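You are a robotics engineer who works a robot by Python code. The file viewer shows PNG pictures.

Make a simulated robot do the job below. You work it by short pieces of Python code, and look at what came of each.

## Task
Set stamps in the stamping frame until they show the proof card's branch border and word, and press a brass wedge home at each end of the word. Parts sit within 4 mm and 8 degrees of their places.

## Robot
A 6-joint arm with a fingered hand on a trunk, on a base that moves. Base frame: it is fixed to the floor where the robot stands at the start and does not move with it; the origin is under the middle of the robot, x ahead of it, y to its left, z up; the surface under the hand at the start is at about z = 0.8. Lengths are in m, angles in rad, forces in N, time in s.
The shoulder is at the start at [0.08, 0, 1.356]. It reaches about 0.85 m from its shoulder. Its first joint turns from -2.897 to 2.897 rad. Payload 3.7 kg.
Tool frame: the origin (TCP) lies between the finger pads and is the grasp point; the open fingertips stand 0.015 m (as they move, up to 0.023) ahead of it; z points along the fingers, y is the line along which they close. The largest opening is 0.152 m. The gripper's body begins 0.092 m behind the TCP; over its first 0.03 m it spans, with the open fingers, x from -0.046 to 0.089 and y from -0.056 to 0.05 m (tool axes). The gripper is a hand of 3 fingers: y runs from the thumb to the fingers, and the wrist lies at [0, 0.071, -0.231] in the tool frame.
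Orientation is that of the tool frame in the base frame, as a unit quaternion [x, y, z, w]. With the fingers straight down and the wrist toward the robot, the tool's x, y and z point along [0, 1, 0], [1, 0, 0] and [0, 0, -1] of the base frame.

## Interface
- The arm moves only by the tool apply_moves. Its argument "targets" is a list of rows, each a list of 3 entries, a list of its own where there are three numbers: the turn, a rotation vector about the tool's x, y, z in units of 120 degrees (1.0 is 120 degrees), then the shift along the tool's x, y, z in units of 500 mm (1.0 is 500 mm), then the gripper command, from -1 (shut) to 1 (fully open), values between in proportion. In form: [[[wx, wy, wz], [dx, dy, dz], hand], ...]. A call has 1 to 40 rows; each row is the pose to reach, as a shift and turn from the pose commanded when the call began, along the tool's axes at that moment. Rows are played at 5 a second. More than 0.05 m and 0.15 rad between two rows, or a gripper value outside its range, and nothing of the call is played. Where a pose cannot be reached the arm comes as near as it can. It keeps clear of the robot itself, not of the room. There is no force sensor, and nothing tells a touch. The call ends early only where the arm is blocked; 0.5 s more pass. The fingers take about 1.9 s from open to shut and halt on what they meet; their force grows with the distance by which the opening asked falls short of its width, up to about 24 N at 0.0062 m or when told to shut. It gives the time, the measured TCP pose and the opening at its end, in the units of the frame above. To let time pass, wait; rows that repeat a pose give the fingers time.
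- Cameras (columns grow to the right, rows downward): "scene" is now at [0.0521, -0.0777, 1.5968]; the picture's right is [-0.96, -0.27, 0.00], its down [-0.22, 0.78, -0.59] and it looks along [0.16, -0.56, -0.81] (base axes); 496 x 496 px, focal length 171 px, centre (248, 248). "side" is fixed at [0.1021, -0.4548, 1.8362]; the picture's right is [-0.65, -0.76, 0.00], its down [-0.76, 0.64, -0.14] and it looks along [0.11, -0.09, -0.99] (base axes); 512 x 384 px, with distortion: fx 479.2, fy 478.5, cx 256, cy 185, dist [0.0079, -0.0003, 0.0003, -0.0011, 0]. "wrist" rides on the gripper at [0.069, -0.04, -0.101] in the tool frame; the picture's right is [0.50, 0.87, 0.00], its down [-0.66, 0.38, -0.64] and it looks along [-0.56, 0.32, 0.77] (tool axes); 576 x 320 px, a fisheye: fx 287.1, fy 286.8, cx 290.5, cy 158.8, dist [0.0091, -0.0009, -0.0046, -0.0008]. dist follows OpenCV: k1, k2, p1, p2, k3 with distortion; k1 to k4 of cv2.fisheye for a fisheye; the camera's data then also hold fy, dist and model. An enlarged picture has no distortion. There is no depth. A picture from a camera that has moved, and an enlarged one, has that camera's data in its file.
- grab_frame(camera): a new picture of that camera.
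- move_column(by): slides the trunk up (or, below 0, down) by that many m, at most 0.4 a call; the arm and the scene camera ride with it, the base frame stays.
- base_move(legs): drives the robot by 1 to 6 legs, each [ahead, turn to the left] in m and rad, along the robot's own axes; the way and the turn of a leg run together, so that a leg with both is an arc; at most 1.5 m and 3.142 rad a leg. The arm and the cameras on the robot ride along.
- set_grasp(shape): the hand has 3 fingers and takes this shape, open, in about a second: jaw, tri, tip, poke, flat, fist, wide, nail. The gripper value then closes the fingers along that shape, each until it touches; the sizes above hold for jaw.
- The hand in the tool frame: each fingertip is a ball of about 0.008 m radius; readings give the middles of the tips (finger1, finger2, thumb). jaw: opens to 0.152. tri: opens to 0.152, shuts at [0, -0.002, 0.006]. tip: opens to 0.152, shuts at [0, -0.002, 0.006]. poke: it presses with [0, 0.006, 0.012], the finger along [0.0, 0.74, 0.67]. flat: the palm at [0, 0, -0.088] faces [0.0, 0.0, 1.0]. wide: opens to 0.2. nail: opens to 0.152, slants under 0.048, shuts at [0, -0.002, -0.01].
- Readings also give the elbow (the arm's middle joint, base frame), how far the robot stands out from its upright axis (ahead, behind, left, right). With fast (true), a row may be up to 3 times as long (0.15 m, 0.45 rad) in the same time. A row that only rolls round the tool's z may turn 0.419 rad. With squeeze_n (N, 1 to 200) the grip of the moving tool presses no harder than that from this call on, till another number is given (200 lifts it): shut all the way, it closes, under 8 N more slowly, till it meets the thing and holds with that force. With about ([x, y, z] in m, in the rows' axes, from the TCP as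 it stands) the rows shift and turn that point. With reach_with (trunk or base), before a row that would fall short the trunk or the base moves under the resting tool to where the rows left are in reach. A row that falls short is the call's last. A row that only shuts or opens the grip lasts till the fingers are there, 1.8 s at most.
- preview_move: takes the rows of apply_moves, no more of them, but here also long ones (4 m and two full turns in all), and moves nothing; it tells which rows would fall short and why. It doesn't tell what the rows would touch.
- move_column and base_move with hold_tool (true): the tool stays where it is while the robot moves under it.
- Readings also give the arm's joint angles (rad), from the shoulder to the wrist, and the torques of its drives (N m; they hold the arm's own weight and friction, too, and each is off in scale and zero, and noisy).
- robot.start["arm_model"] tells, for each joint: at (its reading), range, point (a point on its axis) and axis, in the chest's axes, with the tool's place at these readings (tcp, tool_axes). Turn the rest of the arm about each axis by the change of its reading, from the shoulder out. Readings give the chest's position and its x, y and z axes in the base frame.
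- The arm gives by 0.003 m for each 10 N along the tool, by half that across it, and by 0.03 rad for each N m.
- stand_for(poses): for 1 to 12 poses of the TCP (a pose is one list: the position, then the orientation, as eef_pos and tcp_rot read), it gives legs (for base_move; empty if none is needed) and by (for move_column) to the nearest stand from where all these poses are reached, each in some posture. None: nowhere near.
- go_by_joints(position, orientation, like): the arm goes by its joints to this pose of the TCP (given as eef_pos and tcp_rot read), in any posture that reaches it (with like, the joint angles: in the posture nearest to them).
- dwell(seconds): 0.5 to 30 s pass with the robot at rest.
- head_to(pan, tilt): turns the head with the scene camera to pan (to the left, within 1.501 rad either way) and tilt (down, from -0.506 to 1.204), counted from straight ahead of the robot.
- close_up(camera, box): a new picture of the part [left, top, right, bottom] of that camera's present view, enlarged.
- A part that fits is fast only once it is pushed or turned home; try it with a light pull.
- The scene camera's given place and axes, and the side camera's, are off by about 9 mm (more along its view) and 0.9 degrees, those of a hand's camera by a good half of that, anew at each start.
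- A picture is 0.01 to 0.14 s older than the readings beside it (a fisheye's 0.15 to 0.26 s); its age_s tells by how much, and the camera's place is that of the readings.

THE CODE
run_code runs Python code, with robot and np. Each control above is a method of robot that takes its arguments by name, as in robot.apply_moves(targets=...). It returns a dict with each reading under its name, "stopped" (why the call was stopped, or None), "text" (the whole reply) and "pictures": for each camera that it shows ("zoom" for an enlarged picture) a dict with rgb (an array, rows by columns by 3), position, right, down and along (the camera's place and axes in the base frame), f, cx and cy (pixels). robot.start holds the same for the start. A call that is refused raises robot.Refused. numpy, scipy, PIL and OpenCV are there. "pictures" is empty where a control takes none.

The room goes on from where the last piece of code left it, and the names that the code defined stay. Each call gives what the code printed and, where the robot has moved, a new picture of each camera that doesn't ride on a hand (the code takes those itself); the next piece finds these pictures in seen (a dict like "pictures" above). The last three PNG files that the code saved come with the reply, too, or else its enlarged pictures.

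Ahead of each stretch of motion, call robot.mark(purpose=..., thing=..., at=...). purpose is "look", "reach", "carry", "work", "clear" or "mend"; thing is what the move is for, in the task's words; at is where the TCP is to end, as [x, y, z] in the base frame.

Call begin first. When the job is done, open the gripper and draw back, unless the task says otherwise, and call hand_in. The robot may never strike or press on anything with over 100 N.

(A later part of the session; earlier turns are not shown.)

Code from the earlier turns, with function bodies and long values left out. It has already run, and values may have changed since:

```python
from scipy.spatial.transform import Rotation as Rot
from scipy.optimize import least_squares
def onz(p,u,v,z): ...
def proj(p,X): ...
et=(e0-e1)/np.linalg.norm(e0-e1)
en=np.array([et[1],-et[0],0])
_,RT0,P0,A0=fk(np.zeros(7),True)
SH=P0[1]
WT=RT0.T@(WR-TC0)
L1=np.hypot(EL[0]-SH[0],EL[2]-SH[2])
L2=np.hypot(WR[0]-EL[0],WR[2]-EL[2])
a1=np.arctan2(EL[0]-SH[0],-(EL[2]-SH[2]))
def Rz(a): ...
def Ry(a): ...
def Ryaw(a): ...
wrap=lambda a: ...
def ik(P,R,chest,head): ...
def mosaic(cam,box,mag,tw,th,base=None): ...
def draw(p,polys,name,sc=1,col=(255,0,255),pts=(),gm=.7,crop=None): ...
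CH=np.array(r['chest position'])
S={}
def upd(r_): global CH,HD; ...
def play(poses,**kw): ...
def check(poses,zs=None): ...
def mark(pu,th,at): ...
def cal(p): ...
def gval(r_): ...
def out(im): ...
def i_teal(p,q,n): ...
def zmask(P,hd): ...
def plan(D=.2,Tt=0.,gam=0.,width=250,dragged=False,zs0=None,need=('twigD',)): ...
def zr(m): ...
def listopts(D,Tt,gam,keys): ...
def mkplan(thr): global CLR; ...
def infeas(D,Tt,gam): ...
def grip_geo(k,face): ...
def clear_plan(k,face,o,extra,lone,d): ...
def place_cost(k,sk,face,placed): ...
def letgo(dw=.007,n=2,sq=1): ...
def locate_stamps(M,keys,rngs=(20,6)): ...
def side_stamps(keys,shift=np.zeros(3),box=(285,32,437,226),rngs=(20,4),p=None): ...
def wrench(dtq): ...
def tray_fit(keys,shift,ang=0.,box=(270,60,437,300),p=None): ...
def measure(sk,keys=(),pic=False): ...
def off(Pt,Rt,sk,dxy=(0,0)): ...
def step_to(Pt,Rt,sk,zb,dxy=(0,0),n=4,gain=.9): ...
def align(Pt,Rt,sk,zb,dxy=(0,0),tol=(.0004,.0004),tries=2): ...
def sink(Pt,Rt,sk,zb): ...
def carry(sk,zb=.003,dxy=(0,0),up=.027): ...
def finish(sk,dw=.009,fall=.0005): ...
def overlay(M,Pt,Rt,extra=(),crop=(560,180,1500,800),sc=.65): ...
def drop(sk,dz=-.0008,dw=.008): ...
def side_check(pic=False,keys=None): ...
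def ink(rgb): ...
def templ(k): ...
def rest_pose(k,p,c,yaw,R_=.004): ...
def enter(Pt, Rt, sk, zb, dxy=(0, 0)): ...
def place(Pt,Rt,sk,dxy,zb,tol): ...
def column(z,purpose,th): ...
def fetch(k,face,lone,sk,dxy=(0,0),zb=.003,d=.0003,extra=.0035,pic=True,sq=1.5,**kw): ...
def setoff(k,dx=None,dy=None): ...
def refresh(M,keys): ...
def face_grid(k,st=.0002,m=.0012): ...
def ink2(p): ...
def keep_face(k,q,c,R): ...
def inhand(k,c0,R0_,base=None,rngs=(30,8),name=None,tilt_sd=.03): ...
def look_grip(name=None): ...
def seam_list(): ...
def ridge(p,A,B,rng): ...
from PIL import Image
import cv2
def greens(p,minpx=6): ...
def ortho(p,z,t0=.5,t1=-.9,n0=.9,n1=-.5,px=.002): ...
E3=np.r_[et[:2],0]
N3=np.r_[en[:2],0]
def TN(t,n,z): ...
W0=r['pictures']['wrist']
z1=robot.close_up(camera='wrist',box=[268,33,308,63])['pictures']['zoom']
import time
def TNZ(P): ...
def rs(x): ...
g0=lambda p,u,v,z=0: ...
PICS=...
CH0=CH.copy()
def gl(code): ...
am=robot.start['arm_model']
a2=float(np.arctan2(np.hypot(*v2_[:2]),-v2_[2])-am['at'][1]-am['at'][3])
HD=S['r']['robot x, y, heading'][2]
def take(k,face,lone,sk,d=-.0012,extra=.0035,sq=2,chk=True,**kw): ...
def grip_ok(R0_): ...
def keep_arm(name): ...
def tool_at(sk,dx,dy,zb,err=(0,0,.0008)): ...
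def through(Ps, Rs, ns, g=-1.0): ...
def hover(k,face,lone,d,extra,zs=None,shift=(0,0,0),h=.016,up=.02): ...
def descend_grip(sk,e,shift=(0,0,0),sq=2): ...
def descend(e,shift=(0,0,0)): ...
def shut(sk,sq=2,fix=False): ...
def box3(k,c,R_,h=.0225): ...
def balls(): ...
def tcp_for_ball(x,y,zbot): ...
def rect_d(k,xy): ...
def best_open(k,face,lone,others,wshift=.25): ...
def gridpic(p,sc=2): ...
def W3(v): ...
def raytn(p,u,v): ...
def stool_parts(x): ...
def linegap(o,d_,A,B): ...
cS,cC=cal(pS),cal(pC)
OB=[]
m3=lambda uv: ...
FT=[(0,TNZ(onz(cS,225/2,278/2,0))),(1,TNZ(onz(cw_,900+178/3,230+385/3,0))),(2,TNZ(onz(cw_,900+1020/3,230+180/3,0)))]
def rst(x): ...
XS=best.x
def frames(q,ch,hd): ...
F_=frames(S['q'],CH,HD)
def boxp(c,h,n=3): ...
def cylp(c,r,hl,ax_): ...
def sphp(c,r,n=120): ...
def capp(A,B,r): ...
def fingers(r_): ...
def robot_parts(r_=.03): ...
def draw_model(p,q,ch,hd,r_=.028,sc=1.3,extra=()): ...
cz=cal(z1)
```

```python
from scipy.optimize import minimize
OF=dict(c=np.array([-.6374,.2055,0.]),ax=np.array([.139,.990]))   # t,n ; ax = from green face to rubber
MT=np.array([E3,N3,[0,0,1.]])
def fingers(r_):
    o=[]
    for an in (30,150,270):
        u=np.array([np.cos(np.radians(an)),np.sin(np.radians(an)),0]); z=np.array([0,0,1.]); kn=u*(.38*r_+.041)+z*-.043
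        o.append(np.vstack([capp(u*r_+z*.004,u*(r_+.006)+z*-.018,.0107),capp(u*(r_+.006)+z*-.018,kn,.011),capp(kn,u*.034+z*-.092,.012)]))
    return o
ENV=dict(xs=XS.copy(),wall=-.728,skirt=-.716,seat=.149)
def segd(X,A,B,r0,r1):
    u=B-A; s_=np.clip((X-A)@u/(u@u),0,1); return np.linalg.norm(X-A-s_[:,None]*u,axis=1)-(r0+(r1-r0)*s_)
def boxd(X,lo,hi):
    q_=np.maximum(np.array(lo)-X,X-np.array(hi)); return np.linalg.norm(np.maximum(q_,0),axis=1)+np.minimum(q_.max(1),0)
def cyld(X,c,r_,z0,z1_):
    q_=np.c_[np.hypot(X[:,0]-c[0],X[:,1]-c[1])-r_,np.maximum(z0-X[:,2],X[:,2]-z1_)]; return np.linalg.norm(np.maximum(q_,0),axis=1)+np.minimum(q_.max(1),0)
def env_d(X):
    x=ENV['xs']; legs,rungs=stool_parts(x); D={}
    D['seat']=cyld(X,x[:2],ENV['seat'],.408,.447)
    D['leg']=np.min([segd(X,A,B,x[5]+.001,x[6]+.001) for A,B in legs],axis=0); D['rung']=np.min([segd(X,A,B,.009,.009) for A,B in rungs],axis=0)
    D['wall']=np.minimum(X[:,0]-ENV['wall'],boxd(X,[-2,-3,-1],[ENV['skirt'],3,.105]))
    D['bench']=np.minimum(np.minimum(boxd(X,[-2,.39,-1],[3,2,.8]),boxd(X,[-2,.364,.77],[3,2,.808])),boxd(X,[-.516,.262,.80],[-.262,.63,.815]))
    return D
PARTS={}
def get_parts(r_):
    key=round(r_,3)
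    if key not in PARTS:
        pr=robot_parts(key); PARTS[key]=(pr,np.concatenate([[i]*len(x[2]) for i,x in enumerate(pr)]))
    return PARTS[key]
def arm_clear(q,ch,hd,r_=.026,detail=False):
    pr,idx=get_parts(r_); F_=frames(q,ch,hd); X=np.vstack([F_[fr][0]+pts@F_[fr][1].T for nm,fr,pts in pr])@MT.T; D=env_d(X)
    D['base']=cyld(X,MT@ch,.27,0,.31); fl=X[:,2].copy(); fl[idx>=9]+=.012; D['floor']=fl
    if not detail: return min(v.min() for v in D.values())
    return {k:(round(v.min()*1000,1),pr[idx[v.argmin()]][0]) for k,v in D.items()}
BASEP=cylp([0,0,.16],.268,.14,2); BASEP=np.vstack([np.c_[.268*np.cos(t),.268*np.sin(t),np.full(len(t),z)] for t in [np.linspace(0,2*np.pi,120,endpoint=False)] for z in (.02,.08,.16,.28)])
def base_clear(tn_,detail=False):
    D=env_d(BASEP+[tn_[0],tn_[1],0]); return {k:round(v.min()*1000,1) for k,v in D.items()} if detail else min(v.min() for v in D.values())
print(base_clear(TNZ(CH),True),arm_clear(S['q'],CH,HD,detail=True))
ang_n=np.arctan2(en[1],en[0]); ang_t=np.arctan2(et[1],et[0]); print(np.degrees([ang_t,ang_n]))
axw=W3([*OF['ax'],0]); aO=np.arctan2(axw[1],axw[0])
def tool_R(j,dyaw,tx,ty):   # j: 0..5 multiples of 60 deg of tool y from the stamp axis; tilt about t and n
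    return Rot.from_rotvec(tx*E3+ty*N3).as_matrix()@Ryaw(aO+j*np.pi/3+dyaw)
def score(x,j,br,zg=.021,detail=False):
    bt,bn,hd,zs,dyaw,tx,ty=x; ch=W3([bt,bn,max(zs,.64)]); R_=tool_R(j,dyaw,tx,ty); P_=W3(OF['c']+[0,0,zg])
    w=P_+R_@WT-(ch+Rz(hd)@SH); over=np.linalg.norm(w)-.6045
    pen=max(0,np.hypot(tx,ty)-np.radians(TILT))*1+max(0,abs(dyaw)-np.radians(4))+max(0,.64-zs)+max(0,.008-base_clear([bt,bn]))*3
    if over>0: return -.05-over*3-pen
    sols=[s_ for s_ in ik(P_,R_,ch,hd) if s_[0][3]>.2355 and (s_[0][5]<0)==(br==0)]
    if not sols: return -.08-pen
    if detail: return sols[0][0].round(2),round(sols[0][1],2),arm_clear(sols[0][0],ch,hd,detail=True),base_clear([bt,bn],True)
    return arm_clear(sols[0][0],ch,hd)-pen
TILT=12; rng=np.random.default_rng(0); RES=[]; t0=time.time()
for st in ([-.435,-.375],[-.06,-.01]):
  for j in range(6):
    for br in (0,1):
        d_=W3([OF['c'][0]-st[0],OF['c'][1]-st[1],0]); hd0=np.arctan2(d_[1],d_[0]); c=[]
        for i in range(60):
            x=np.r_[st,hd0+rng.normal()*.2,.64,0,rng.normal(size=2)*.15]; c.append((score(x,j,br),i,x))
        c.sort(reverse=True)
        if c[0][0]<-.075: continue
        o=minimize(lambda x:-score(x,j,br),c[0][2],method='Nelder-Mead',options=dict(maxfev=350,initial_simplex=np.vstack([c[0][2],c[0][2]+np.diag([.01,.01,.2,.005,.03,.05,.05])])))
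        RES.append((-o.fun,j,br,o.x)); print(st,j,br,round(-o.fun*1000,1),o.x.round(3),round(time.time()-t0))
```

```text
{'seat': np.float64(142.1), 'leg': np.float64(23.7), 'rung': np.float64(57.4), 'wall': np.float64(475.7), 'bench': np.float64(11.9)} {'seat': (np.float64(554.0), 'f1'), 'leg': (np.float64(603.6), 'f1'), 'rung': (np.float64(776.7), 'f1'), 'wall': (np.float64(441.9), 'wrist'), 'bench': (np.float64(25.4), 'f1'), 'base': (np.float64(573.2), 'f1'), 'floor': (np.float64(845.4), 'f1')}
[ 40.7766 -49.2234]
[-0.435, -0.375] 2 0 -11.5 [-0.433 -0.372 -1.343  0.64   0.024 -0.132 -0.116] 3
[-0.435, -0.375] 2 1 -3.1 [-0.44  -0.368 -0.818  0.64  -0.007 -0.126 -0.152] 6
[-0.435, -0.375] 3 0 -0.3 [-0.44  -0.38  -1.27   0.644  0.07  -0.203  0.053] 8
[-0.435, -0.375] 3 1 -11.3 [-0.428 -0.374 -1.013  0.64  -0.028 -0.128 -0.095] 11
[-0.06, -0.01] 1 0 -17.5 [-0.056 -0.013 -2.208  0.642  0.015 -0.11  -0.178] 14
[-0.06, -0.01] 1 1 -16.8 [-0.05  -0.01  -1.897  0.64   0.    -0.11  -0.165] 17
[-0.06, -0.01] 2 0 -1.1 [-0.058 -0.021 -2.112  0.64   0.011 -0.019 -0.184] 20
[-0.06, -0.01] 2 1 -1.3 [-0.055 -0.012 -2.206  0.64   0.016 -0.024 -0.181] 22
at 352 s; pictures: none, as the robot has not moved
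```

```python
def pair_d(q,ch,hd,r_=.026):
    pr,idx=get_parts(r_); F_=frames(q,ch,hd); X=np.vstack([F_[fr][0]+pts@F_[fr][1].T for nm,fr,pts in pr])@MT.T; D=env_d(X)
    D['base']=cyld(X,MT@ch,.27,0,.31); st_=np.flatnonzero(np.r_[1,np.diff(idx)])
    fl=X[:,2].copy(); fl[idx>=9]+=.025; D['floor']=fl
    return np.concatenate([np.minimum.reduceat(v,st_) for v in D.values()]),F_
RNG_=np.array(am['range'])
def solve(x0,mode,tilt=15,zg=.021,j=None,r_=.026,target=None,bm=.008,fix_base=False,maxiter=60):
    tg=W3(OF['c']+[0,0,zg]) if target is None else W3(target); cache={}
    def ev(x):
        key=x.tobytes()
        if key not in cache:
            q=np.r_[x[4:6],0,x[6:10]]; d_,F_=pair_d(q,W3([x[0],x[1],x[3]]),x[2],r_); cache.clear() if len(cache)>40 else None; cache[key]=(d_,F_['tool'])
        return cache[key]
    def eq(x):
        P_,R_=ev(x)[1]
        if mode=='grip': return (P_-tg)*10
        an=np.radians((30,150,270)[j]); return (P_+R_@[r_*np.cos(an),r_*np.sin(an),.004]-tg)*10
    def iq(x):
        d_,(P_,R_)=ev(x); o=[(d_-x[10])*10,[(-R_[2,2]-np.cos(np.radians(tilt)))*10],[(base_clear(x[:2])-bm)*10]]
        if mode=='grip':
            yy=wrap(np.arctan2(R_[1,1]-R_[0,0],R_[0,1]+R_[1,0])-aO-j*np.pi/3); o.append([np.radians(5)-yy,np.radians(5)+yy])
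        return np.concatenate(o)
    bd=[(-.6,.3),(-.6,.3),(-4,2),(.641,1.0)]+[(lo+.06,hi-.06) for lo,hi in RNG_[[0,1,3,4,5,6]]]+[(-.1,.03)]
    if fix_base: bd[:3]=[(v-1e-6,v+1e-6) for v in x0[:3]]
    o=minimize(lambda x:-x[10]*10,x0,method='SLSQP',bounds=bd,constraints=[dict(type='eq',fun=eq),dict(type='ineq',fun=iq)],options=dict(maxiter=maxiter,eps=1e-4,ftol=1e-5))
    viol=max(np.abs(eq(o.x)).max(),-iq(o.x).min())/10; return o.x,viol
def descr(x,r_=.026):
    q=np.r_[x[4:6],0,x[6:10]]; ch=W3([x[0],x[1],x[3]]); F_=frames(q,ch,x[2]); R_=F_['tool'][1]
    return 'm %.1f base %s hd %.2f zs %.3f q %s tilt %.0f wrist %s\n     %s'%(x[10]*1000,x[:2].round(3),x[2],x[3],q.round(2),np.degrees(np.arccos(-R_[2,2])),TNZ(F_['fore'][0]).round(3),{k:(float(v[0]),v[1]) for k,v in arm_clear(q,ch,x[2],r_,True).items() if v[0]<40})
SOL=[]; t0=time.time()
for sc_,j,br,x in RES:
    if sc_<-.012: continue
    q=score(x,j,br,detail=True)[0]; x0=np.r_[x[:4],q[[0,1,3,4,5,6]],-.005]
    xx,v=solve(x0,'grip',15,j=j); SOL.append((j,br,xx,v)); print(j,br,'viol %.4f'%v,descr(xx),round(time.time()-t0))
```

```text
2 0 viol 0.0120 m 0.3 base [-0.429 -0.375] hd -1.35 zs 0.641 q [-0.28  0.54  0.    0.63 -0.94 -0.59 -1.76] tilt 12 wrist [-0.56   0.119  0.233]
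     {'seat': (11.8, 'elbow'), 'leg': (-11.7, 'fore'), 'rung': (0.9, 'collar'), 'wall': (0.5, 'cam'), 'base': (7.1, 'elbow2'), 'floor': (15.4, 'f0')} 9
2 1 viol 0.0000 m -3.2 base [-0.44  -0.368] hd -0.83 zs 0.641 q [0.28 0.56 0.   0.6  2.16 0.65 1.42] tilt 12 wrist [-0.547  0.134  0.233]
     {'seat': (-2.1, 'elbow'), 'leg': (-3.2, 'fore'), 'rung': (-3.2, 'collar'), 'wall': (8.1, 'cam'), 'base': (10.1, 'elbow2'), 'floor': (15.9, 'f0')} 13
3 0 viol 0.0000 m 8.3 base [-0.44  -0.368] hd -1.95 zs 0.641 q [-0.77  0.79  0.    0.12  1.28 -0.39  1.48] tilt 10 wrist [-0.651  0.099  0.237]
     {'seat': (12.4, 'elbow'), 'leg': (8.3, 'fore'), 'rung': (25.9, 'palm'), 'wall': (8.3, 'cam'), 'floor': (16.1, 'f1')} 20
3 1 viol 0.0006 m 8.0 base [-0.44  -0.374] hd -1.84 zs 0.641 q [-0.66  0.78  0.    0.14 -1.88  0.4  -1.65] tilt 10 wrist [-0.652  0.098  0.237]
     {'seat': (12.4, 'elbow'), 'leg': (7.5, 'fore'), 'rung': (26.1, 'palm'), 'wall': (8.0, 'cam'), 'floor': (16.1, 'f1')} 26
2 0 viol 0.0000 m -1.3 base [-0.055 -0.009] hd -2.18 zs 0.641 q [-0.08  0.53  0.    0.66  0.46 -0.37  2.52] tilt 10 wrist [-0.542  0.152  0.236]
     {'seat': (-1.3, 'elbow'), 'leg': (-1.3, 'elbow'), 'rung': (-1.3, 'collar'), 'wall': (11.0, 'cam'), 'base': (8.7, 'elbow2'), 'floor': (16.4, 'f1')} 27
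2 1 viol 0.0000 m -1.3 base [-0.055 -0.009] hd -2.18 zs 0.641 q [-0.08  0.53  0.    0.66 -2.68  0.37 -0.62] tilt 10 wrist [-0.542  0.152  0.236]
     {'seat': (-1.3, 'elbow'), 'leg': (-1.3, 'elbow'), 'rung': (-1.3, 'wlink'), 'wall': (11.0, 'cam'), 'base': (8.7, 'elbow2'), 'floor': (16.4, 'f1')} 27
at 352 s; pictures: none, as the robot has not moved
```

```python
def solve2(x0,yaw,tilt=15,zg=.021,r_=.026,target=None,bm=.008,fix_base=False,maxiter=60,zmin=.641,q4min=.095,ytol=1,reg=0.,mcap=.03):
    tg=W3(OF['c']+[0,0,zg]) if target is None else W3(target); cache={}
    def ev(x):
        key=x.tobytes()
        if key not in cache:
            if len(cache)>40: cache.clear()
            q=np.r_[x[4:6],0,x[6:10]]; d_,F_=pair_d(q,W3([x[0],x[1],x[3]]),x[2],r_); cache[key]=(d_,F_['tool'])
        return cache[key]
    eq=lambda x:(ev(x)[1][0]-tg)*10
    def iq(x):
        d_,(P_,R_)=ev(x); yy=wrap(np.arctan2(R_[1,1]-R_[0,0],R_[0,1]+R_[1,0])-aO-np.radians(yaw))
        return np.concatenate([(d_-x[10])*10,[(-R_[2,2]-np.cos(np.radians(tilt)))*10],[1. if fix_base else (base_clear(x[:2])-bm)*10],[np.radians(ytol)-yy,np.radians(ytol)+yy]])
    bd=[(-.6,.3),(-.6,.3),(-4,2),(zmin,1.45)]+[(lo+.06,hi-.06) for lo,hi in RNG_[[0,1,3,4,5,6]]]+[(-.1,mcap)]; bd[6]=(q4min,2.4)
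    if fix_base: bd[:3]=[(v-1e-6,v+1e-6) for v in x0[:3]]
    o=minimize(lambda x:-x[10]*10+reg*np.sum((x[4:10]-x0[4:10])**2),x0,method='SLSQP',bounds=bd,constraints=[dict(type='eq',fun=eq),dict(type='ineq',fun=iq)],options=dict(maxiter=maxiter,eps=1e-4,ftol=1e-5))
    return o.x,max(np.abs(eq(o.x)).max(),-iq(o.x).min())/10
x3=[s_[2] for s_ in SOL if s_[0]==3 and s_[1]==0][0]; t0=time.time(); SC={}
for sgn in (1,-1):
    xx=x3.copy()
    for yaw in (180+sgn*np.arange(0,46,15)):
        if yaw in SC: xx=SC[yaw]; continue
        xx,v=solve2(xx,yaw,tilt=16,maxiter=40); SC[yaw]=xx; print(yaw,'viol %.4f'%v,descr(xx),round(time.time()-t0))
```

```text
180 viol 0.0070 m 8.3 base [-0.44  -0.368] hd -1.95 zs 0.641 q [-0.77  0.79  0.    0.12  1.28 -0.39  1.48] tilt 10 wrist [-0.651  0.099  0.237]
     {'seat': (12.4, 'elbow'), 'leg': (8.3, 'fore'), 'rung': (25.9, 'palm'), 'wall': (8.3, 'cam'), 'floor': (16.1, 'f1')} 6
195 viol 0.0000 m 17.0 base [-0.44  -0.368] hd -1.91 zs 0.641 q [-0.7   0.76  0.    0.18  1.28 -0.54  1.31] tilt 12 wrist [-0.664  0.094  0.233]
     {'seat': (22.2, 'elbow'), 'leg': (17.0, 'fore'), 'rung': (24.3, 'palm'), 'wall': (17.0, 'f0'), 'floor': (14.5, 'f1')} 11
210 viol 0.0000 m 19.4 base [-0.44  -0.368] hd -1.80 zs 0.641 q [-0.56  0.77  0.    0.15  1.22 -0.68  1.1 ] tilt 14 wrist [-0.671  0.097  0.234]
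     {'seat': (19.4, 'elbow'), 'leg': (19.4, 'fore'), 'rung': (19.4, 'palm'), 'wall': (19.4, 'f0'), 'floor': (12.6, 'f1')} 12
225 viol 0.0000 m 15.1 base [-0.44  -0.368] hd -1.67 zs 0.641 q [-0.41  0.78  0.    0.12  1.12 -0.79  0.94] tilt 16 wrist [-0.674  0.102  0.236]
     {'seat': (15.1, 'elbow'), 'leg': (18.3, 'fore'), 'rung': (15.1, 'palm'), 'wall': (15.1, 'wrist'), 'floor': (11.7, 'f1')} 13
165 viol 0.0000 m -12.5 base [-0.439 -0.368] hd -1.87 zs 0.660 q [-0.78  0.56  0.    0.47  0.37 -0.07  2.66] tilt 16 wrist [-0.604  0.081  0.225]
     {'seat': (26.9, 'elbow'), 'leg': (-12.6, 'fore'), 'rung': (8.2, 'collar'), 'wall': (3.0, 'cam'), 'base': (3.7, 'elbow2'), 'floor': (14.2, 'f1')} 17
150 viol 0.0061 m -6.5 base [-0.389 -0.384] hd -1.77 zs 0.643 q [-0.58  0.71  0.    0.22  0.46  0.05  2.72] tilt 16 wrist [-0.593  0.081  0.223]
     {'seat': (-4.0, 'elbow'), 'leg': (-12.7, 'fore'), 'rung': (5.1, 'collar'), 'wall': (-6.3, 'cam'), 'base': (39.2, 'elbow2'), 'floor': (15.9, 'f0')} 21
135 viol 0.0002 m -13.9 base [-0.402 -0.385] hd -1.29 zs 0.654 q [-0.07  0.74  0.    0.1   0.84  0.15  2.56] tilt 16 wrist [-0.59   0.087  0.226]
     {'seat': (-14.0, 'elbow'), 'leg': (-13.9, 'fore'), 'rung': (9.5, 'collar'), 'wall': (-13.9, 'cam'), 'floor': (13.4, 'f0')} 25
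at 352 s; pictures: none, as the robot has not moved
```

```python
t0=time.time()
for q4m,bm,yaw in ((.36,.008,198),(.42,.008,198),(.36,.016,198),(.36,.016,205)):
    x0=SC[195].copy(); x0[6]=q4m+.01; x0[5]-=.09
    xx,v=solve2(x0,yaw,tilt=20,zg=.020,maxiter=40,q4min=q4m,bm=bm); SC[(q4m,bm,yaw)]=xx; print(q4m,bm,yaw,'viol %.4f'%v,descr(xx),round(time.time()-t0))
# floor map from the wrist fisheye picture taken over the stool
def fisheye_uv(p,X):
    d_=X-p['position']; xc=np.c_[d_@p['right'],d_@p['down'],d_@p['along']]; th=np.arctan2(np.hypot(xc[:,0],xc[:,1]),xc[:,2]); k_=p['dist']
    rd=th*(1+k_[0]*th**2+k_[1]*th**4+k_[2]*th**6+k_[3]*th**8); s_=rd/np.maximum(np.hypot(xc[:,0],xc[:,1]),1e-9)
    return np.c_[p['f']*xc[:,0]*s_+p['cx'],p['fy']*xc[:,1]*s_+p['cy']]
T_,N_=np.meshgrid(np.arange(.8,-.9,-.0025),np.arange(.5,-1.6,-.0025)); uv=fisheye_uv(W0,W3(np.c_[T_.ravel(),N_.ravel(),0*T_.ravel()])).reshape(*T_.shape,2).astype(np.float32)
im=cv2.remap(W0['rgb'],uv[...,0],uv[...,1],cv2.INTER_CUBIC)
for t in np.arange(-.8,.81,.2): x=int((.8-t)/.0025); cv2.line(im,(x,0),(x,840),(255,0,0)); cv2.putText(im,'%.1f'%t,(x+2,12),0,.4,(255,255,0))
for n in np.arange(-1.4,.5,.2): y=int((.5-n)/.0025); cv2.line(im,(0,y),(680,y),(255,0,0)); cv2.putText(im,'%.1f'%n,(2,y-2),0,.4,(255,255,0))
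Image.fromarray(im).save('fm.png')
if 'scene' in robot.start['pictures']: Image.fromarray(cv2.resize(robot.start['pictures']['scene']['rgb'],None,fx=2,fy=2)).save('st.png')
```

```text
0.36 0.008 198 viol 0.0000 m 16.8 base [-0.44 -0.37] hd -1.92 zs 0.641 q [-0.69  0.65  0.    0.36  1.29 -0.6   1.28] tilt 17 wrist [-0.667  0.079  0.223]
     {'leg': (16.8, 'fore'), 'rung': (23.4, 'palm'), 'wall': (16.8, 'f0'), 'base': (16.8, 'elbow2'), 'floor': (11.6, 'f1')} 1
0.42 0.008 198 viol 0.0000 m 16.0 base [-0.44  -0.379] hd -1.65 zs 0.641 q [-0.38  0.62  0.    0.42  1.28 -0.65  1.27] tilt 18 wrist [-0.671  0.075  0.22 ]
     {'leg': (16.0, 'fore'), 'rung': (24.7, 'palm'), 'wall': (16.0, 'f0'), 'base': (16.0, 'elbow2'), 'floor': (11.4, 'f1')} 2
0.36 0.016 198 viol 0.0000 m 14.3 base [-0.432 -0.38 ] hd -1.48 zs 0.641 q [-0.14  0.63  0.    0.36  1.38 -0.71  1.14] tilt 20 wrist [-0.675  0.068  0.214]
     {'seat': (35.1, 'elbow'), 'leg': (14.3, 'fore'), 'rung': (26.3, 'palm'), 'wall': (15.2, 'f0'), 'base': (22.9, 'elbow2'), 'floor': (11.0, 'f1')} 6
0.36 0.016 205 viol 0.0000 m 14.8 base [-0.432 -0.38 ] hd -1.51 zs 0.641 q [-0.19  0.64  0.    0.36  1.31 -0.74  1.08] tilt 20 wrist [-0.673  0.072  0.217]
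     {'seat': (33.6, 'elbow'), 'leg': (14.8, 'fore'), 'rung': (21.0, 'palm'), 'wall': (17.3, 'f0'), 'base': (24.9, 'elbow2'), 'floor': (9.7, 'f1')} 12
at 352 s; pictures: fm.png, st.png
```

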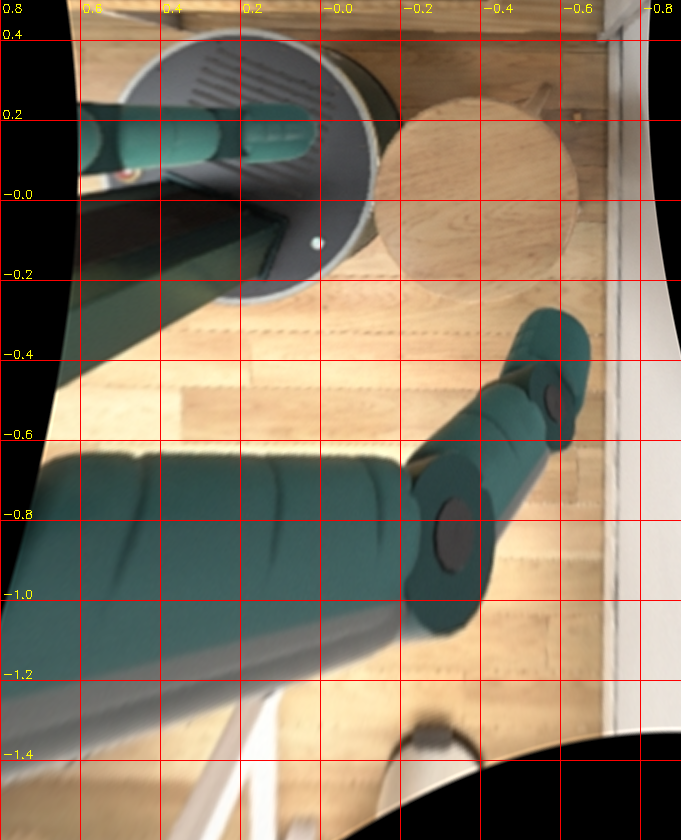

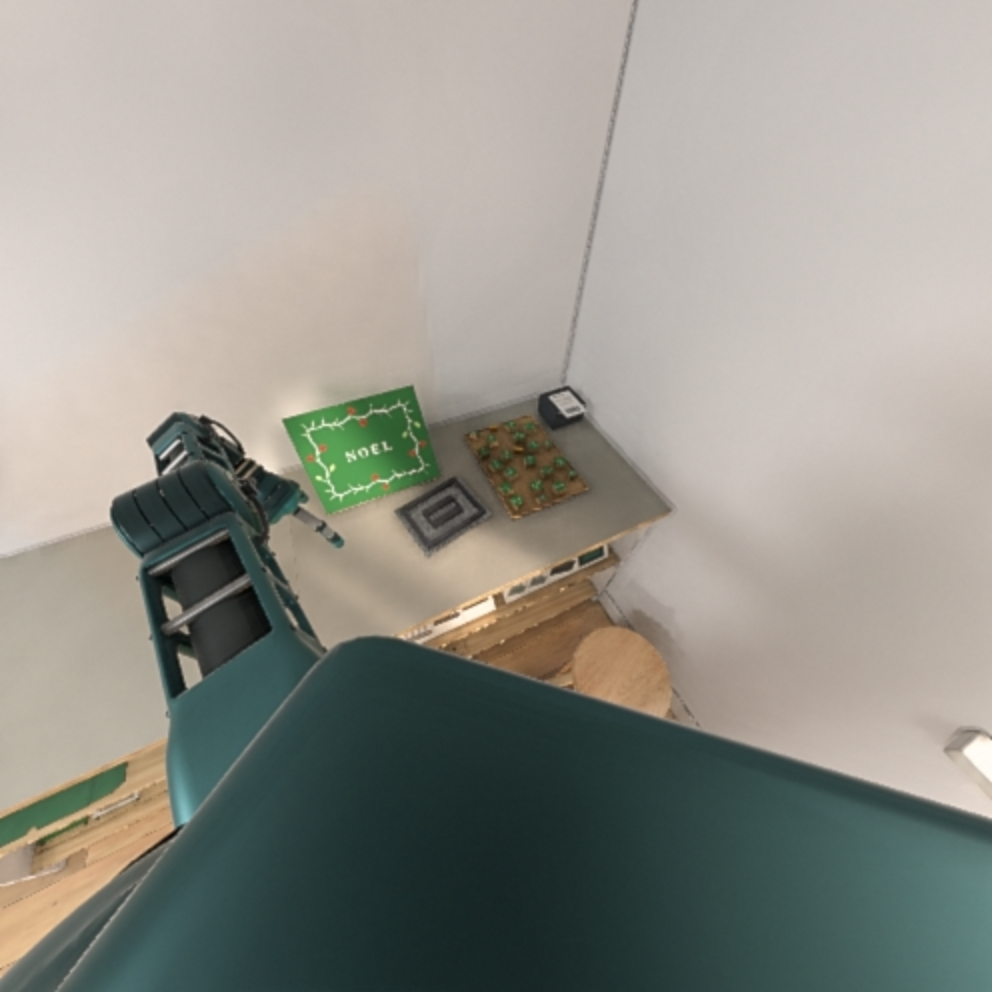

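```python
def q_pose(q,ch=None,hd=None):
    F_=frames(np.array(q,float),CH if ch is None else ch,HD if hd is None else hd); return F_['tool']
qs=np.array([-.12,.30,0,1.55,.9,-1.45,1.45]); Ps,Rs=q_pose(qs); print(TNZ(Ps).round(3),np.degrees(np.arccos(-Rs[2,2])))
mark('look','letter stamp O',S['Pc']); r=robot.head_to(pan=-1.5,tilt=.8); upd(r)
p=mosaic('scene',[0,0,496,496],2,166,166); out(draw(p,[],None,1.2)); PH=p
```

```text
[-0.009  0.687  0.915] 28.031344734700696
at 354 s; pictures: scene, side, v177.png
```

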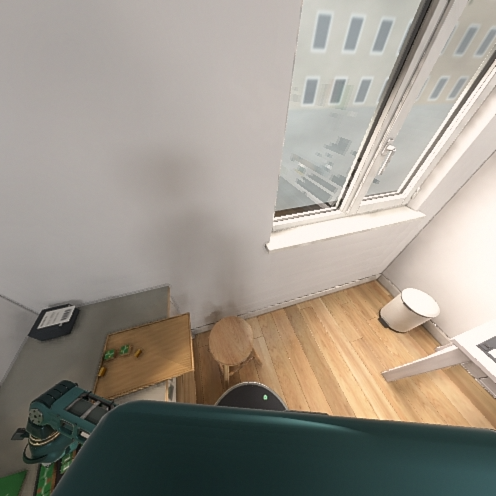

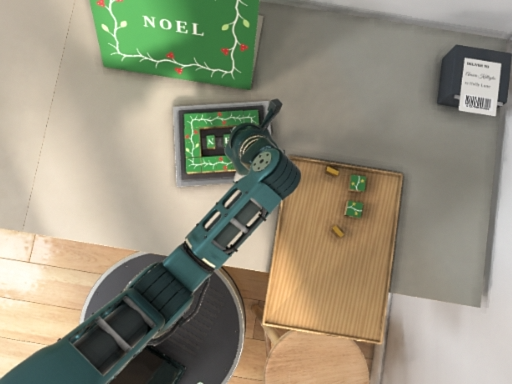

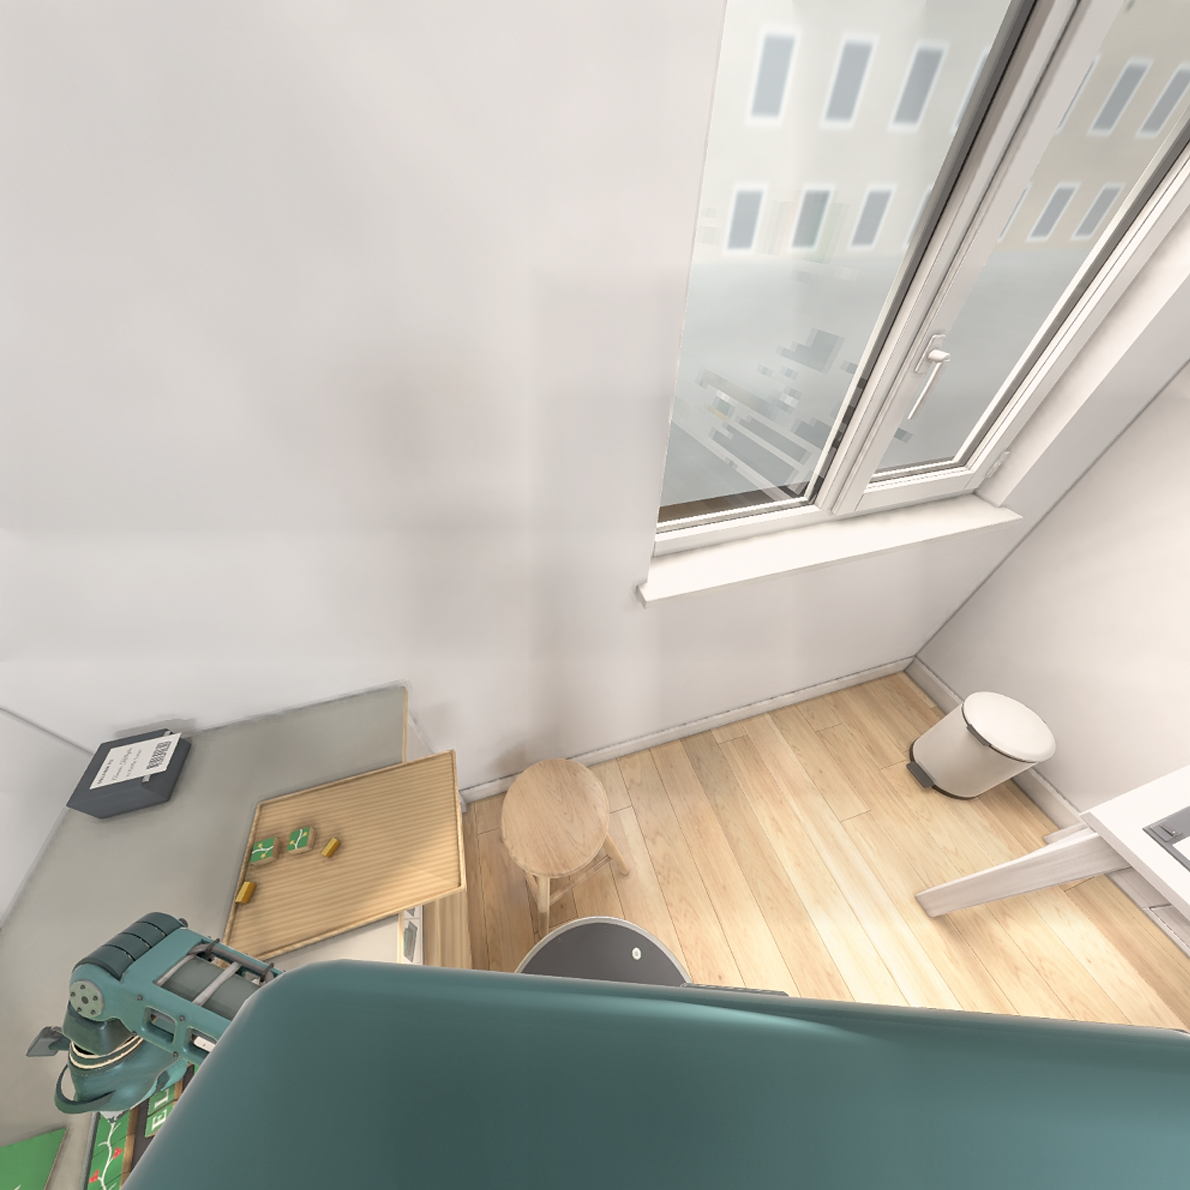

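```python
ch_=cal(PH); gp=lambda u,v,z:TNZ(onz(ch_,u/1.2,v/1.2,z)).round(3)
print('cam',TNZ(ch_['position']).round(3)); print('desk foot',gp(928,906,0),'desk top corner',gp(1082,818,.74),gp(1190,900,.74),'bin',gp(915,775,0),'corner',gp(905,672,0))
print('skirting',gp(600,762,0),gp(750,718,0),'foot D',gp(625,870,0),'foot C?',gp(612,808,0))
def on_t(p,u,v,t):
    o,d_=raytn(p,u,v); return (o+d_*(t-o[0])/d_[0]).round(3)
print('sill back corner',on_t(ch_,637/1.2,587/1.2,-.728)); zs_=on_t(ch_,637/1.2,587/1.2,-.728)[2]; print('sill front',gp(645,600,zs_),gp(1020,517,zs_))
pz=mosaic('scene',[190,300,290,400],6,100,100); cz_=cal(pz); im=gridpic(pz,2)
legs,rungs=stool_parts(XS)
def pl(pc,X,sc): uv=np.array(proj(pc,W3(np.array(X)))); uv=uv.T if uv.shape[0]==2 else uv; return (uv[:,:2]*sc).astype(np.int32)
def draw_env(im,pc,sc):
    legs,rungs=stool_parts(ENV['xs']); t=np.linspace(0,2*np.pi,60); x=ENV['xs']
    L_=[np.linspace(*l,8) for l in legs+rungs]+[np.c_[x[0]+.149*np.cos(t),x[1]+.149*np.sin(t),0*t+.445],np.linspace([ENV['skirt'],.39,0],[ENV['skirt'],-.7,0],30)]
    for X in L_:
        X=X[((W3(X)-pc['position'])@pc['along'])>.05]
        if len(X)>1: cv2.polylines(im,[pl(pc,X,sc)],False,(255,0,255),1)
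    return im
Image.fromarray(draw_env(im,cz_,2)).save('g1.png')
```

```text
cam [-0.071  0.1    1.64 ]
desk foot [ 0.04  -0.999  0.   ] desk top corner [-0.029 -0.922  0.74 ] [ 0.123 -0.959  0.74 ] bin [-0.301 -1.301  0.   ] corner [-0.697 -1.654  0.   ]
skirting [-0.717 -0.131  0.   ] [-0.707 -0.814  0.   ] foot D [-0.343 -0.099  0.   ] foot C? [-0.541 -0.121  0.   ]
sill back corner [-0.728 -0.216  0.943]
sill front [-0.681 -0.218  0.943] [-0.673 -1.42   0.943]
at 354 s; pictures: g1.png
```

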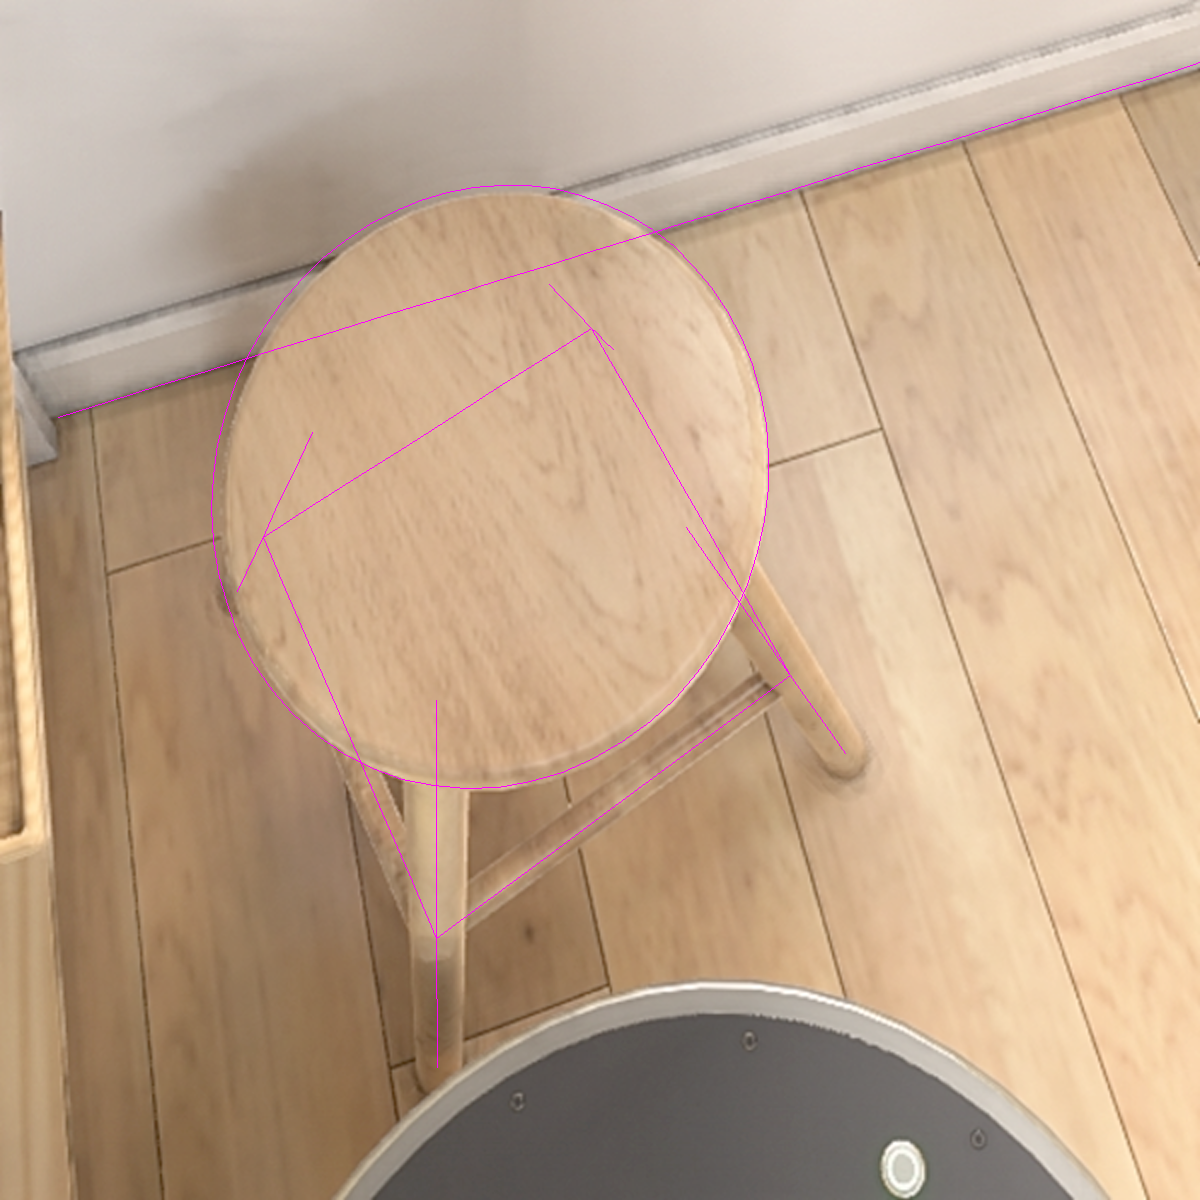

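```python
for uv in [(730,625),(790,715),(822,768),(758,567),(815,668),(866,755)]: OB.append(('l',3,raytn(cz_,uv[0]/2,uv[1]/2)))
for uv in [(404,785),(412,930),(415,1070),(470,790),(467,930),(462,1060)]: OB.append(('l',0,raytn(cz_,uv[0]/2,uv[1]/2)))
for uv in [(468,892),(757,674),(470,930),(780,695)]: OB.append(('r',3,raytn(cz_,uv[0]/2,uv[1]/2)))
FT.append((3,TNZ(onz(cz_,843/2,757/2,0))))
s_=least_squares(rst,XS,loss='soft_l1',f_scale=.003); XS=s_.x; ENV['xs']=XS.copy(); print(XS.round(4),np.abs(rst(XS)*1000).round(0).max(),[np.round(l[0],3) for l in stool_parts(XS)[0]])
_env0=env_d
def env_d(X,_f=_env0):
    D=_f(X); D['wall']=np.minimum(D['wall'],boxd(X,[-2,-1.45,.89],[-.668,-.205,.96])); D['bench']=np.minimum(D['bench'],boxd(X,[-.06,-2,0],[1.5,-.90,.80])); return D
x0=SC[(.36,.016,198)].copy(); x0[:3]=[-.436,-.375,-1.55]; print(base_clear(x0[:2],True))
XF,v=solve2(x0,198,tilt=20,zg=.020,maxiter=50,q4min=.34,fix_base=True); print(v,descr(XF))
qf=np.r_[XF[4:6],0,XF[6:10]]
for dz in np.r_[0:.52:.04,.6,.7,.74]:
    print(round(dz,2),{k:(float(v[0]),v[1]) for k,v in arm_clear(qf,W3([XF[0],XF[1],XF[3]+dz]),XF[2],.026,True).items() if v[0]<25 and k!='floor'})
```

```text
[-0.4507  0.0901  0.5256  0.2175  0.1107  0.0139  0.0178  0.1678  0.0084] 4.0 [array([-0.263,  0.199,  0.   ]), array([-0.56 ,  0.278,  0.   ]), array([-0.639, -0.019,  0.   ]), array([-0.342, -0.098,  0.   ])]
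{'seat': np.float64(136.9), 'leg': np.float64(12.6), 'rung': np.float64(46.7), 'wall': np.float64(12.0), 'bench': np.float64(377.8)}
2.1628044605259689e-07 m 15.4 base [-0.436 -0.375] hd -1.55 zs 0.644 q [-0.25  0.66  0.    0.34  1.29 -0.68  1.25] tilt 16 wrist [-0.674  0.081  0.223]
     {'seat': (29.3, 'elbow'), 'leg': (15.4, 'fore'), 'rung': (29.4, 'palm'), 'wall': (15.4, 'f0'), 'base': (30.7, 'elbow2'), 'floor': (12.3, 'f1')}
0.0 {'leg': (15.4, 'fore'), 'wall': (15.4, 'f0')}
0.04 {'leg': (24.8, 'fore'), 'rung': (23.4, 'palm'), 'wall': (15.4, 'f0')}
0.08 {'wall': (19.9, 'wrist')}
0.12 {'seat': (21.9, 'fore'), 'wall': (19.9, 'wrist')}
0.16 {'seat': (23.4, 'fore'), 'wall': (19.9, 'wrist')}
0.2 {'wall': (19.9, 'wrist')}
0.24 {'seat': (16.2, 'palm'), 'wall': (19.9, 'wrist')}
0.28 {'seat': (7.1, 'palm'), 'wall': (19.9, 'wrist')}
0.32 {'seat': (8.7, 'palm'), 'wall': (19.9, 'wrist')}
0.36 {'seat': (11.4, 'f1'), 'wall': (19.9, 'wrist')}
0.4 {'seat': (11.9, 'f1'), 'wall': (19.9, 'wrist')}
0.44 {'wall': (19.9, 'wrist')}
0.48 {'wall': (19.9, 'wrist')}
0.6 {'wall': (19.9, 'wrist')}
0.7 {'wall': (19.9, 'wrist')}
0.74 {'wall': (19.9, 'wrist')}
at 354 s; pictures: none, as the robot has not moved
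```

```python
def sim_legs(pose,legs,n=20):
    x,y,h=pose; o=[]
    for d_,a_ in legs:
        for i in range(n):
            hm=h+a_/n/2; x+=d_/n*np.cos(hm); y+=d_/n*np.sin(hm); h+=a_/n; o.append((x,y,h))
    return np.array(o)
def bpose(): return np.array([CH[0],CH[1],np.arctan2(S['r']['chest axes'][0][1],S['r']['chest axes'][0][0])])
print(bpose(),S['r']['robot x, y, heading'])
GO=np.r_[W3([-.436,-.375,0])[:2],-1.55]; WP=np.r_[GO[:2]-.16*np.array([np.cos(GO[2]),np.sin(GO[2])]),GO[2]]; print(TNZ(np.r_[WP[:2],0]))
def lg(x): return [[x[0],x[1]],[x[2],x[3]]]
def cost(x):
    o=sim_legs(bpose(),lg(x),12); c=np.array([base_clear(TNZ(np.r_[p_[:2],0])[:2]) for p_ in o]); need=np.minimum(.012+np.arange(1,25)*.006,.06)
    return 300*np.sum((o[-1,:2]-WP[:2])**2)+300*np.sum(np.maximum(need-c,0)**2)+.05*(abs(x[0])+abs(x[2]))+.02*(abs(x[1])+abs(x[3])+abs(o[-1,2]-WP[2]))
o=minimize(cost,[-.3,.2,-.55,1.2],method='Nelder-Mead',options=dict(maxfev=600)); LG=lg(o.x); tr=sim_legs(bpose(),LG,8); print(np.round(LG,3),tr[-1]-WP)
for p_ in tr: q_=TNZ(np.r_[p_[:2],0]); print(q_[:2].round(3),round(np.degrees(ang_n-p_[2])),{k:float(v) for k,v in base_clear(q_[:2],True).items() if v<150})
```

```text
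[ 0.0929 -0.0653 -1.2235] [0.0926, -0.0663, -1.224]
[-0.334  -0.4983  0.    ]
[[-0.121  0.46 ]
 [-0.652  1.121]] [-0.0002  0.0004  1.908 ]
[0.033 0.096] 18 {'seat': 144.2, 'leg': 32.7, 'rung': 66.5, 'bench': 26.1}
[0.037 0.081] 14 {'seat': 146.2, 'leg': 41.3, 'rung': 73.9, 'bench': 40.7}
[0.04  0.067] 11 {'seat': 148.0, 'leg': 49.9, 'rung': 80.8, 'bench': 55.4}
[0.043 0.052] 8 {'seat': 149.9, 'leg': 58.5, 'rung': 87.0, 'bench': 70.3}
[0.044 0.037] 4 {'leg': 66.2, 'rung': 92.4, 'bench': 85.3}
[0.045 0.022] 1 {'leg': 74.0, 'rung': 97.0, 'bench': 100.4}
[0.045 0.006] -2 {'leg': 81.7, 'rung': 100.7, 'bench': 115.5}
[ 0.044 -0.009] -5 {'leg': 88.9, 'rung': 103.6, 'bench': 130.6}
[ 0.03  -0.089] -14 {'leg': 90.9, 'rung': 111.2}
[ 0.006 -0.167] -22 {'leg': 73.3, 'rung': 107.7}
[-0.029 -0.24 ] -30 {'leg': 62.6, 'rung': 102.9}
[-0.075 -0.308] -38 {'leg': 59.6, 'rung': 104.2}
[-0.129 -0.369] -46 {'leg': 64.3, 'rung': 111.3}
[-0.191 -0.422] -54 {'leg': 76.5, 'rung': 124.0}
[-0.26  -0.465] -62 {'leg': 95.2, 'rung': 141.3}
[-0.334 -0.499] -70 {'leg': 119.5, 'wall': 114.1}
at 354 s; pictures: none, as the robot has not moved
```

```python
def jpath(q0,q1,n,g1=None,ch=None,hd=None,ease=True):
    s_=np.arange(1,n+1)/n; s_=s_*s_*(3-2*s_) if ease else s_; g1=S['g'] if g1 is None else g1
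    return [(*q_pose(np.array(q0)+(np.array(q1)-q0)*u,ch,hd),S['g']+(g1-S['g'])*u) for u in s_]
def q_near(P_,R_,q0,ch=None,hd=None):
    so=ik(P_,R_,CH if ch is None else ch,HD if hd is None else hd); return min((x[0] for x in so),key=lambda q:np.abs(q-q0).sum()) if so else None
qs=np.array([-.45,.05,0,1.62,.95,-1.45,1.45]); Ps,Rs=q_pose(qs); print('stow',TNZ(Ps).round(3),np.degrees(np.arccos(-Rs[2,2])))
P1=S['Pc']+[0,0,.03]; q1=q_near(P1,S['Rc'],S['q'])
path=[(S['Pc']+[0,0,.006],S['Rc'],S['g']),(S['Pc']+[0,0,.018],S['Rc'],S['g'])]
n_=11; u_=np.arange(1,n_+1)/n_; u_=.35*u_*(2-u_)+.65*u_*u_*(3-2*u_)
for u in u_:
    P_,R_=q_pose(q1+(qs-q1)*u); path.append((P_,R_,S['g']+(gval(.0275)-S['g'])*u))
print(check(path)); print([np.round(TNZ(x[0]),3) for x in path])
print('cam',[np.round(TNZ(x[0]+x[1]@[.085,-.05,-.112]),3) for x in path[2::2]])
print('card',[TNZ(onz(cal(PICS['a'][0]),u,v,.806)).round(3) for u,v in ((312,201),(752,268))])
tr=sim_legs(bpose(),LG+[[0,WP[2]-(bpose()[2]+LG[0][1]+LG[1][1])],[.16,0]],8)
print([round(arm_clear(qs,np.r_[p_[:2],CH[2]],p_[2])*1000) for p_ in tr])
```

```text
stow [0.155 0.547 0.837] 20.850707291195317
rows 13 margin 0.448 q4 1.33 elbow z 1.044 step 0.08
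True
[array([-0.191,  0.596,  0.854]), array([-0.191,  0.596,  0.866]), array([-0.163,  0.603,  0.873]), array([-0.128,  0.609,  0.867]), array([-0.087,  0.613,  0.86 ]), array([-0.044,  0.612,  0.854]), array([0.001, 0.607, 0.849]), array([0.043, 0.598, 0.844]), array([0.08 , 0.585, 0.841]), array([0.111, 0.571, 0.839]), array([0.135, 0.559, 0.838]), array([0.15 , 0.55 , 0.837]), array([0.155, 0.547, 0.837])]
cam [array([-0.189,  0.693,  0.989]), array([-0.096,  0.698,  0.982]), array([0.008, 0.683, 0.977]), array([0.098, 0.648, 0.975]), array([0.157, 0.612, 0.975]), array([0.178, 0.595, 0.976])]
card [array([0.169, 0.759, 0.806]), array([-0.161,  0.759,  0.806])]
[5, 5, 5, 5, 5, 5, 14, 21, 127, 245, 372, 473, 528, 429, 326, 236, 336, 372, 353, 333, 311, 286, 260, 186, 180, 175, 166, 157, 149, 140, 131, 119]
at 354 s; pictures: none, as the robot has not moved
```

```python
qs=np.array([-.42,.02,0,1.98,.9,-1.72,1.5]); Ps,Rs=q_pose(qs); print('stow',TNZ(Ps).round(3),np.degrees(np.arccos(-Rs[2,2])))
path=[(S['Pc']+[0,0,.006],S['Rc'],S['g']),(S['Pc']+[0,0,.018],S['Rc'],S['g'])]
for u in u_:
    P_,R_=q_pose(q1+(qs-q1)*u); path.append((P_,R_,S['g']+(gval(.0275)-S['g'])*u))
print([np.round(TNZ(x[0]),3) for x in path]); cm=np.array([TNZ(x[0]+x[1]@[.085,-.05,-.112]) for x in path]); print('cam n max',cm[:,1].max())
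cl=[round(arm_clear(qs,np.r_[p_[:2],CH[2]],p_[2])*1000) for p_ in tr]; print(cl)
assert check(path) and min(x[0][2] for x in path[2:])>.875 and cm[:,1].max()<.73 and min(cl)>50
mark('clear','corner stamp',Ps); play(path); side_check(pic=True)
```

```text
stow [0.134 0.536 0.917] 23.454456229237152
[array([-0.191,  0.596,  0.854]), array([-0.191,  0.596,  0.866]), array([-0.165,  0.602,  0.879]), array([-0.132,  0.606,  0.88 ]), array([-0.094,  0.608,  0.883]), array([-0.053,  0.606,  0.886]), array([-0.011,  0.6  ,  0.891]), array([0.028, 0.59 , 0.896]), array([0.063, 0.576, 0.902]), array([0.093, 0.562, 0.908]), array([0.115, 0.549, 0.913]), array([0.129, 0.539, 0.916]), array([0.134, 0.536, 0.917])]
cam n max 0.6941905475270462
[85, 85, 85, 85, 85, 85, 86, 96, 167, 277, 398, 516, 566, 462, 367, 280, 375, 364, 346, 328, 306, 283, 259, 217, 204, 191, 178, 166, 153, 140, 127, 115]
rows 13 margin 0.287 q4 1.33 elbow z 1.043 step 0.08
t 357.5 P [ 0.4501 -0.3178  0.9185] err mm [-1.1  0.7  1.2] rot err deg [ 0.08 -0.02  0.18] q [-0.417  0.017  0.     1.981  0.902 -1.724  1.497] zs 1.3834 w 0.0332 tip r [25.2 25.9 26.3] z [5.4 6.5 6.2]
Traceback (most recent call last):
  File "code175", line 8, in <module>
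    mark('clear','corner stamp',Ps); play(path); side_check(pic=True)
                                                 ~~~~~~~~~~^^^^^^^^^^
  File "code88", line 6, in side_check
    o=rest_pose(k,p,ST[k]['c'],ST[k]['yaw'])
  File "code88", line 23, in rest_pose
    L_,t=templ(k); pc=cal(p)
         ~~~~~^^^
  File "code88", line 18, in templ
    MT.setdefault('ink',ink(MT['rgb'])); uv=proj(cal(MT),ST0[k]['c']+L_@Rz(ST0[k]['yaw']).T)-.5; v=ndi.map_coordinates(MT['ink'],[uv[:,1],uv[:,0]],order=1); TEMPL[k]=(L_,(v-v.mean())/np.linalg.norm(v-v.mean()))
    ^^^^^^^^^^^^^
AttributeError: 'numpy.ndarray' object has no attribute 'setdefault'
at 357 s; pictures: scene, side, 1753_zoom.png, 1754_zoom.png, 1755_zoom.png
```

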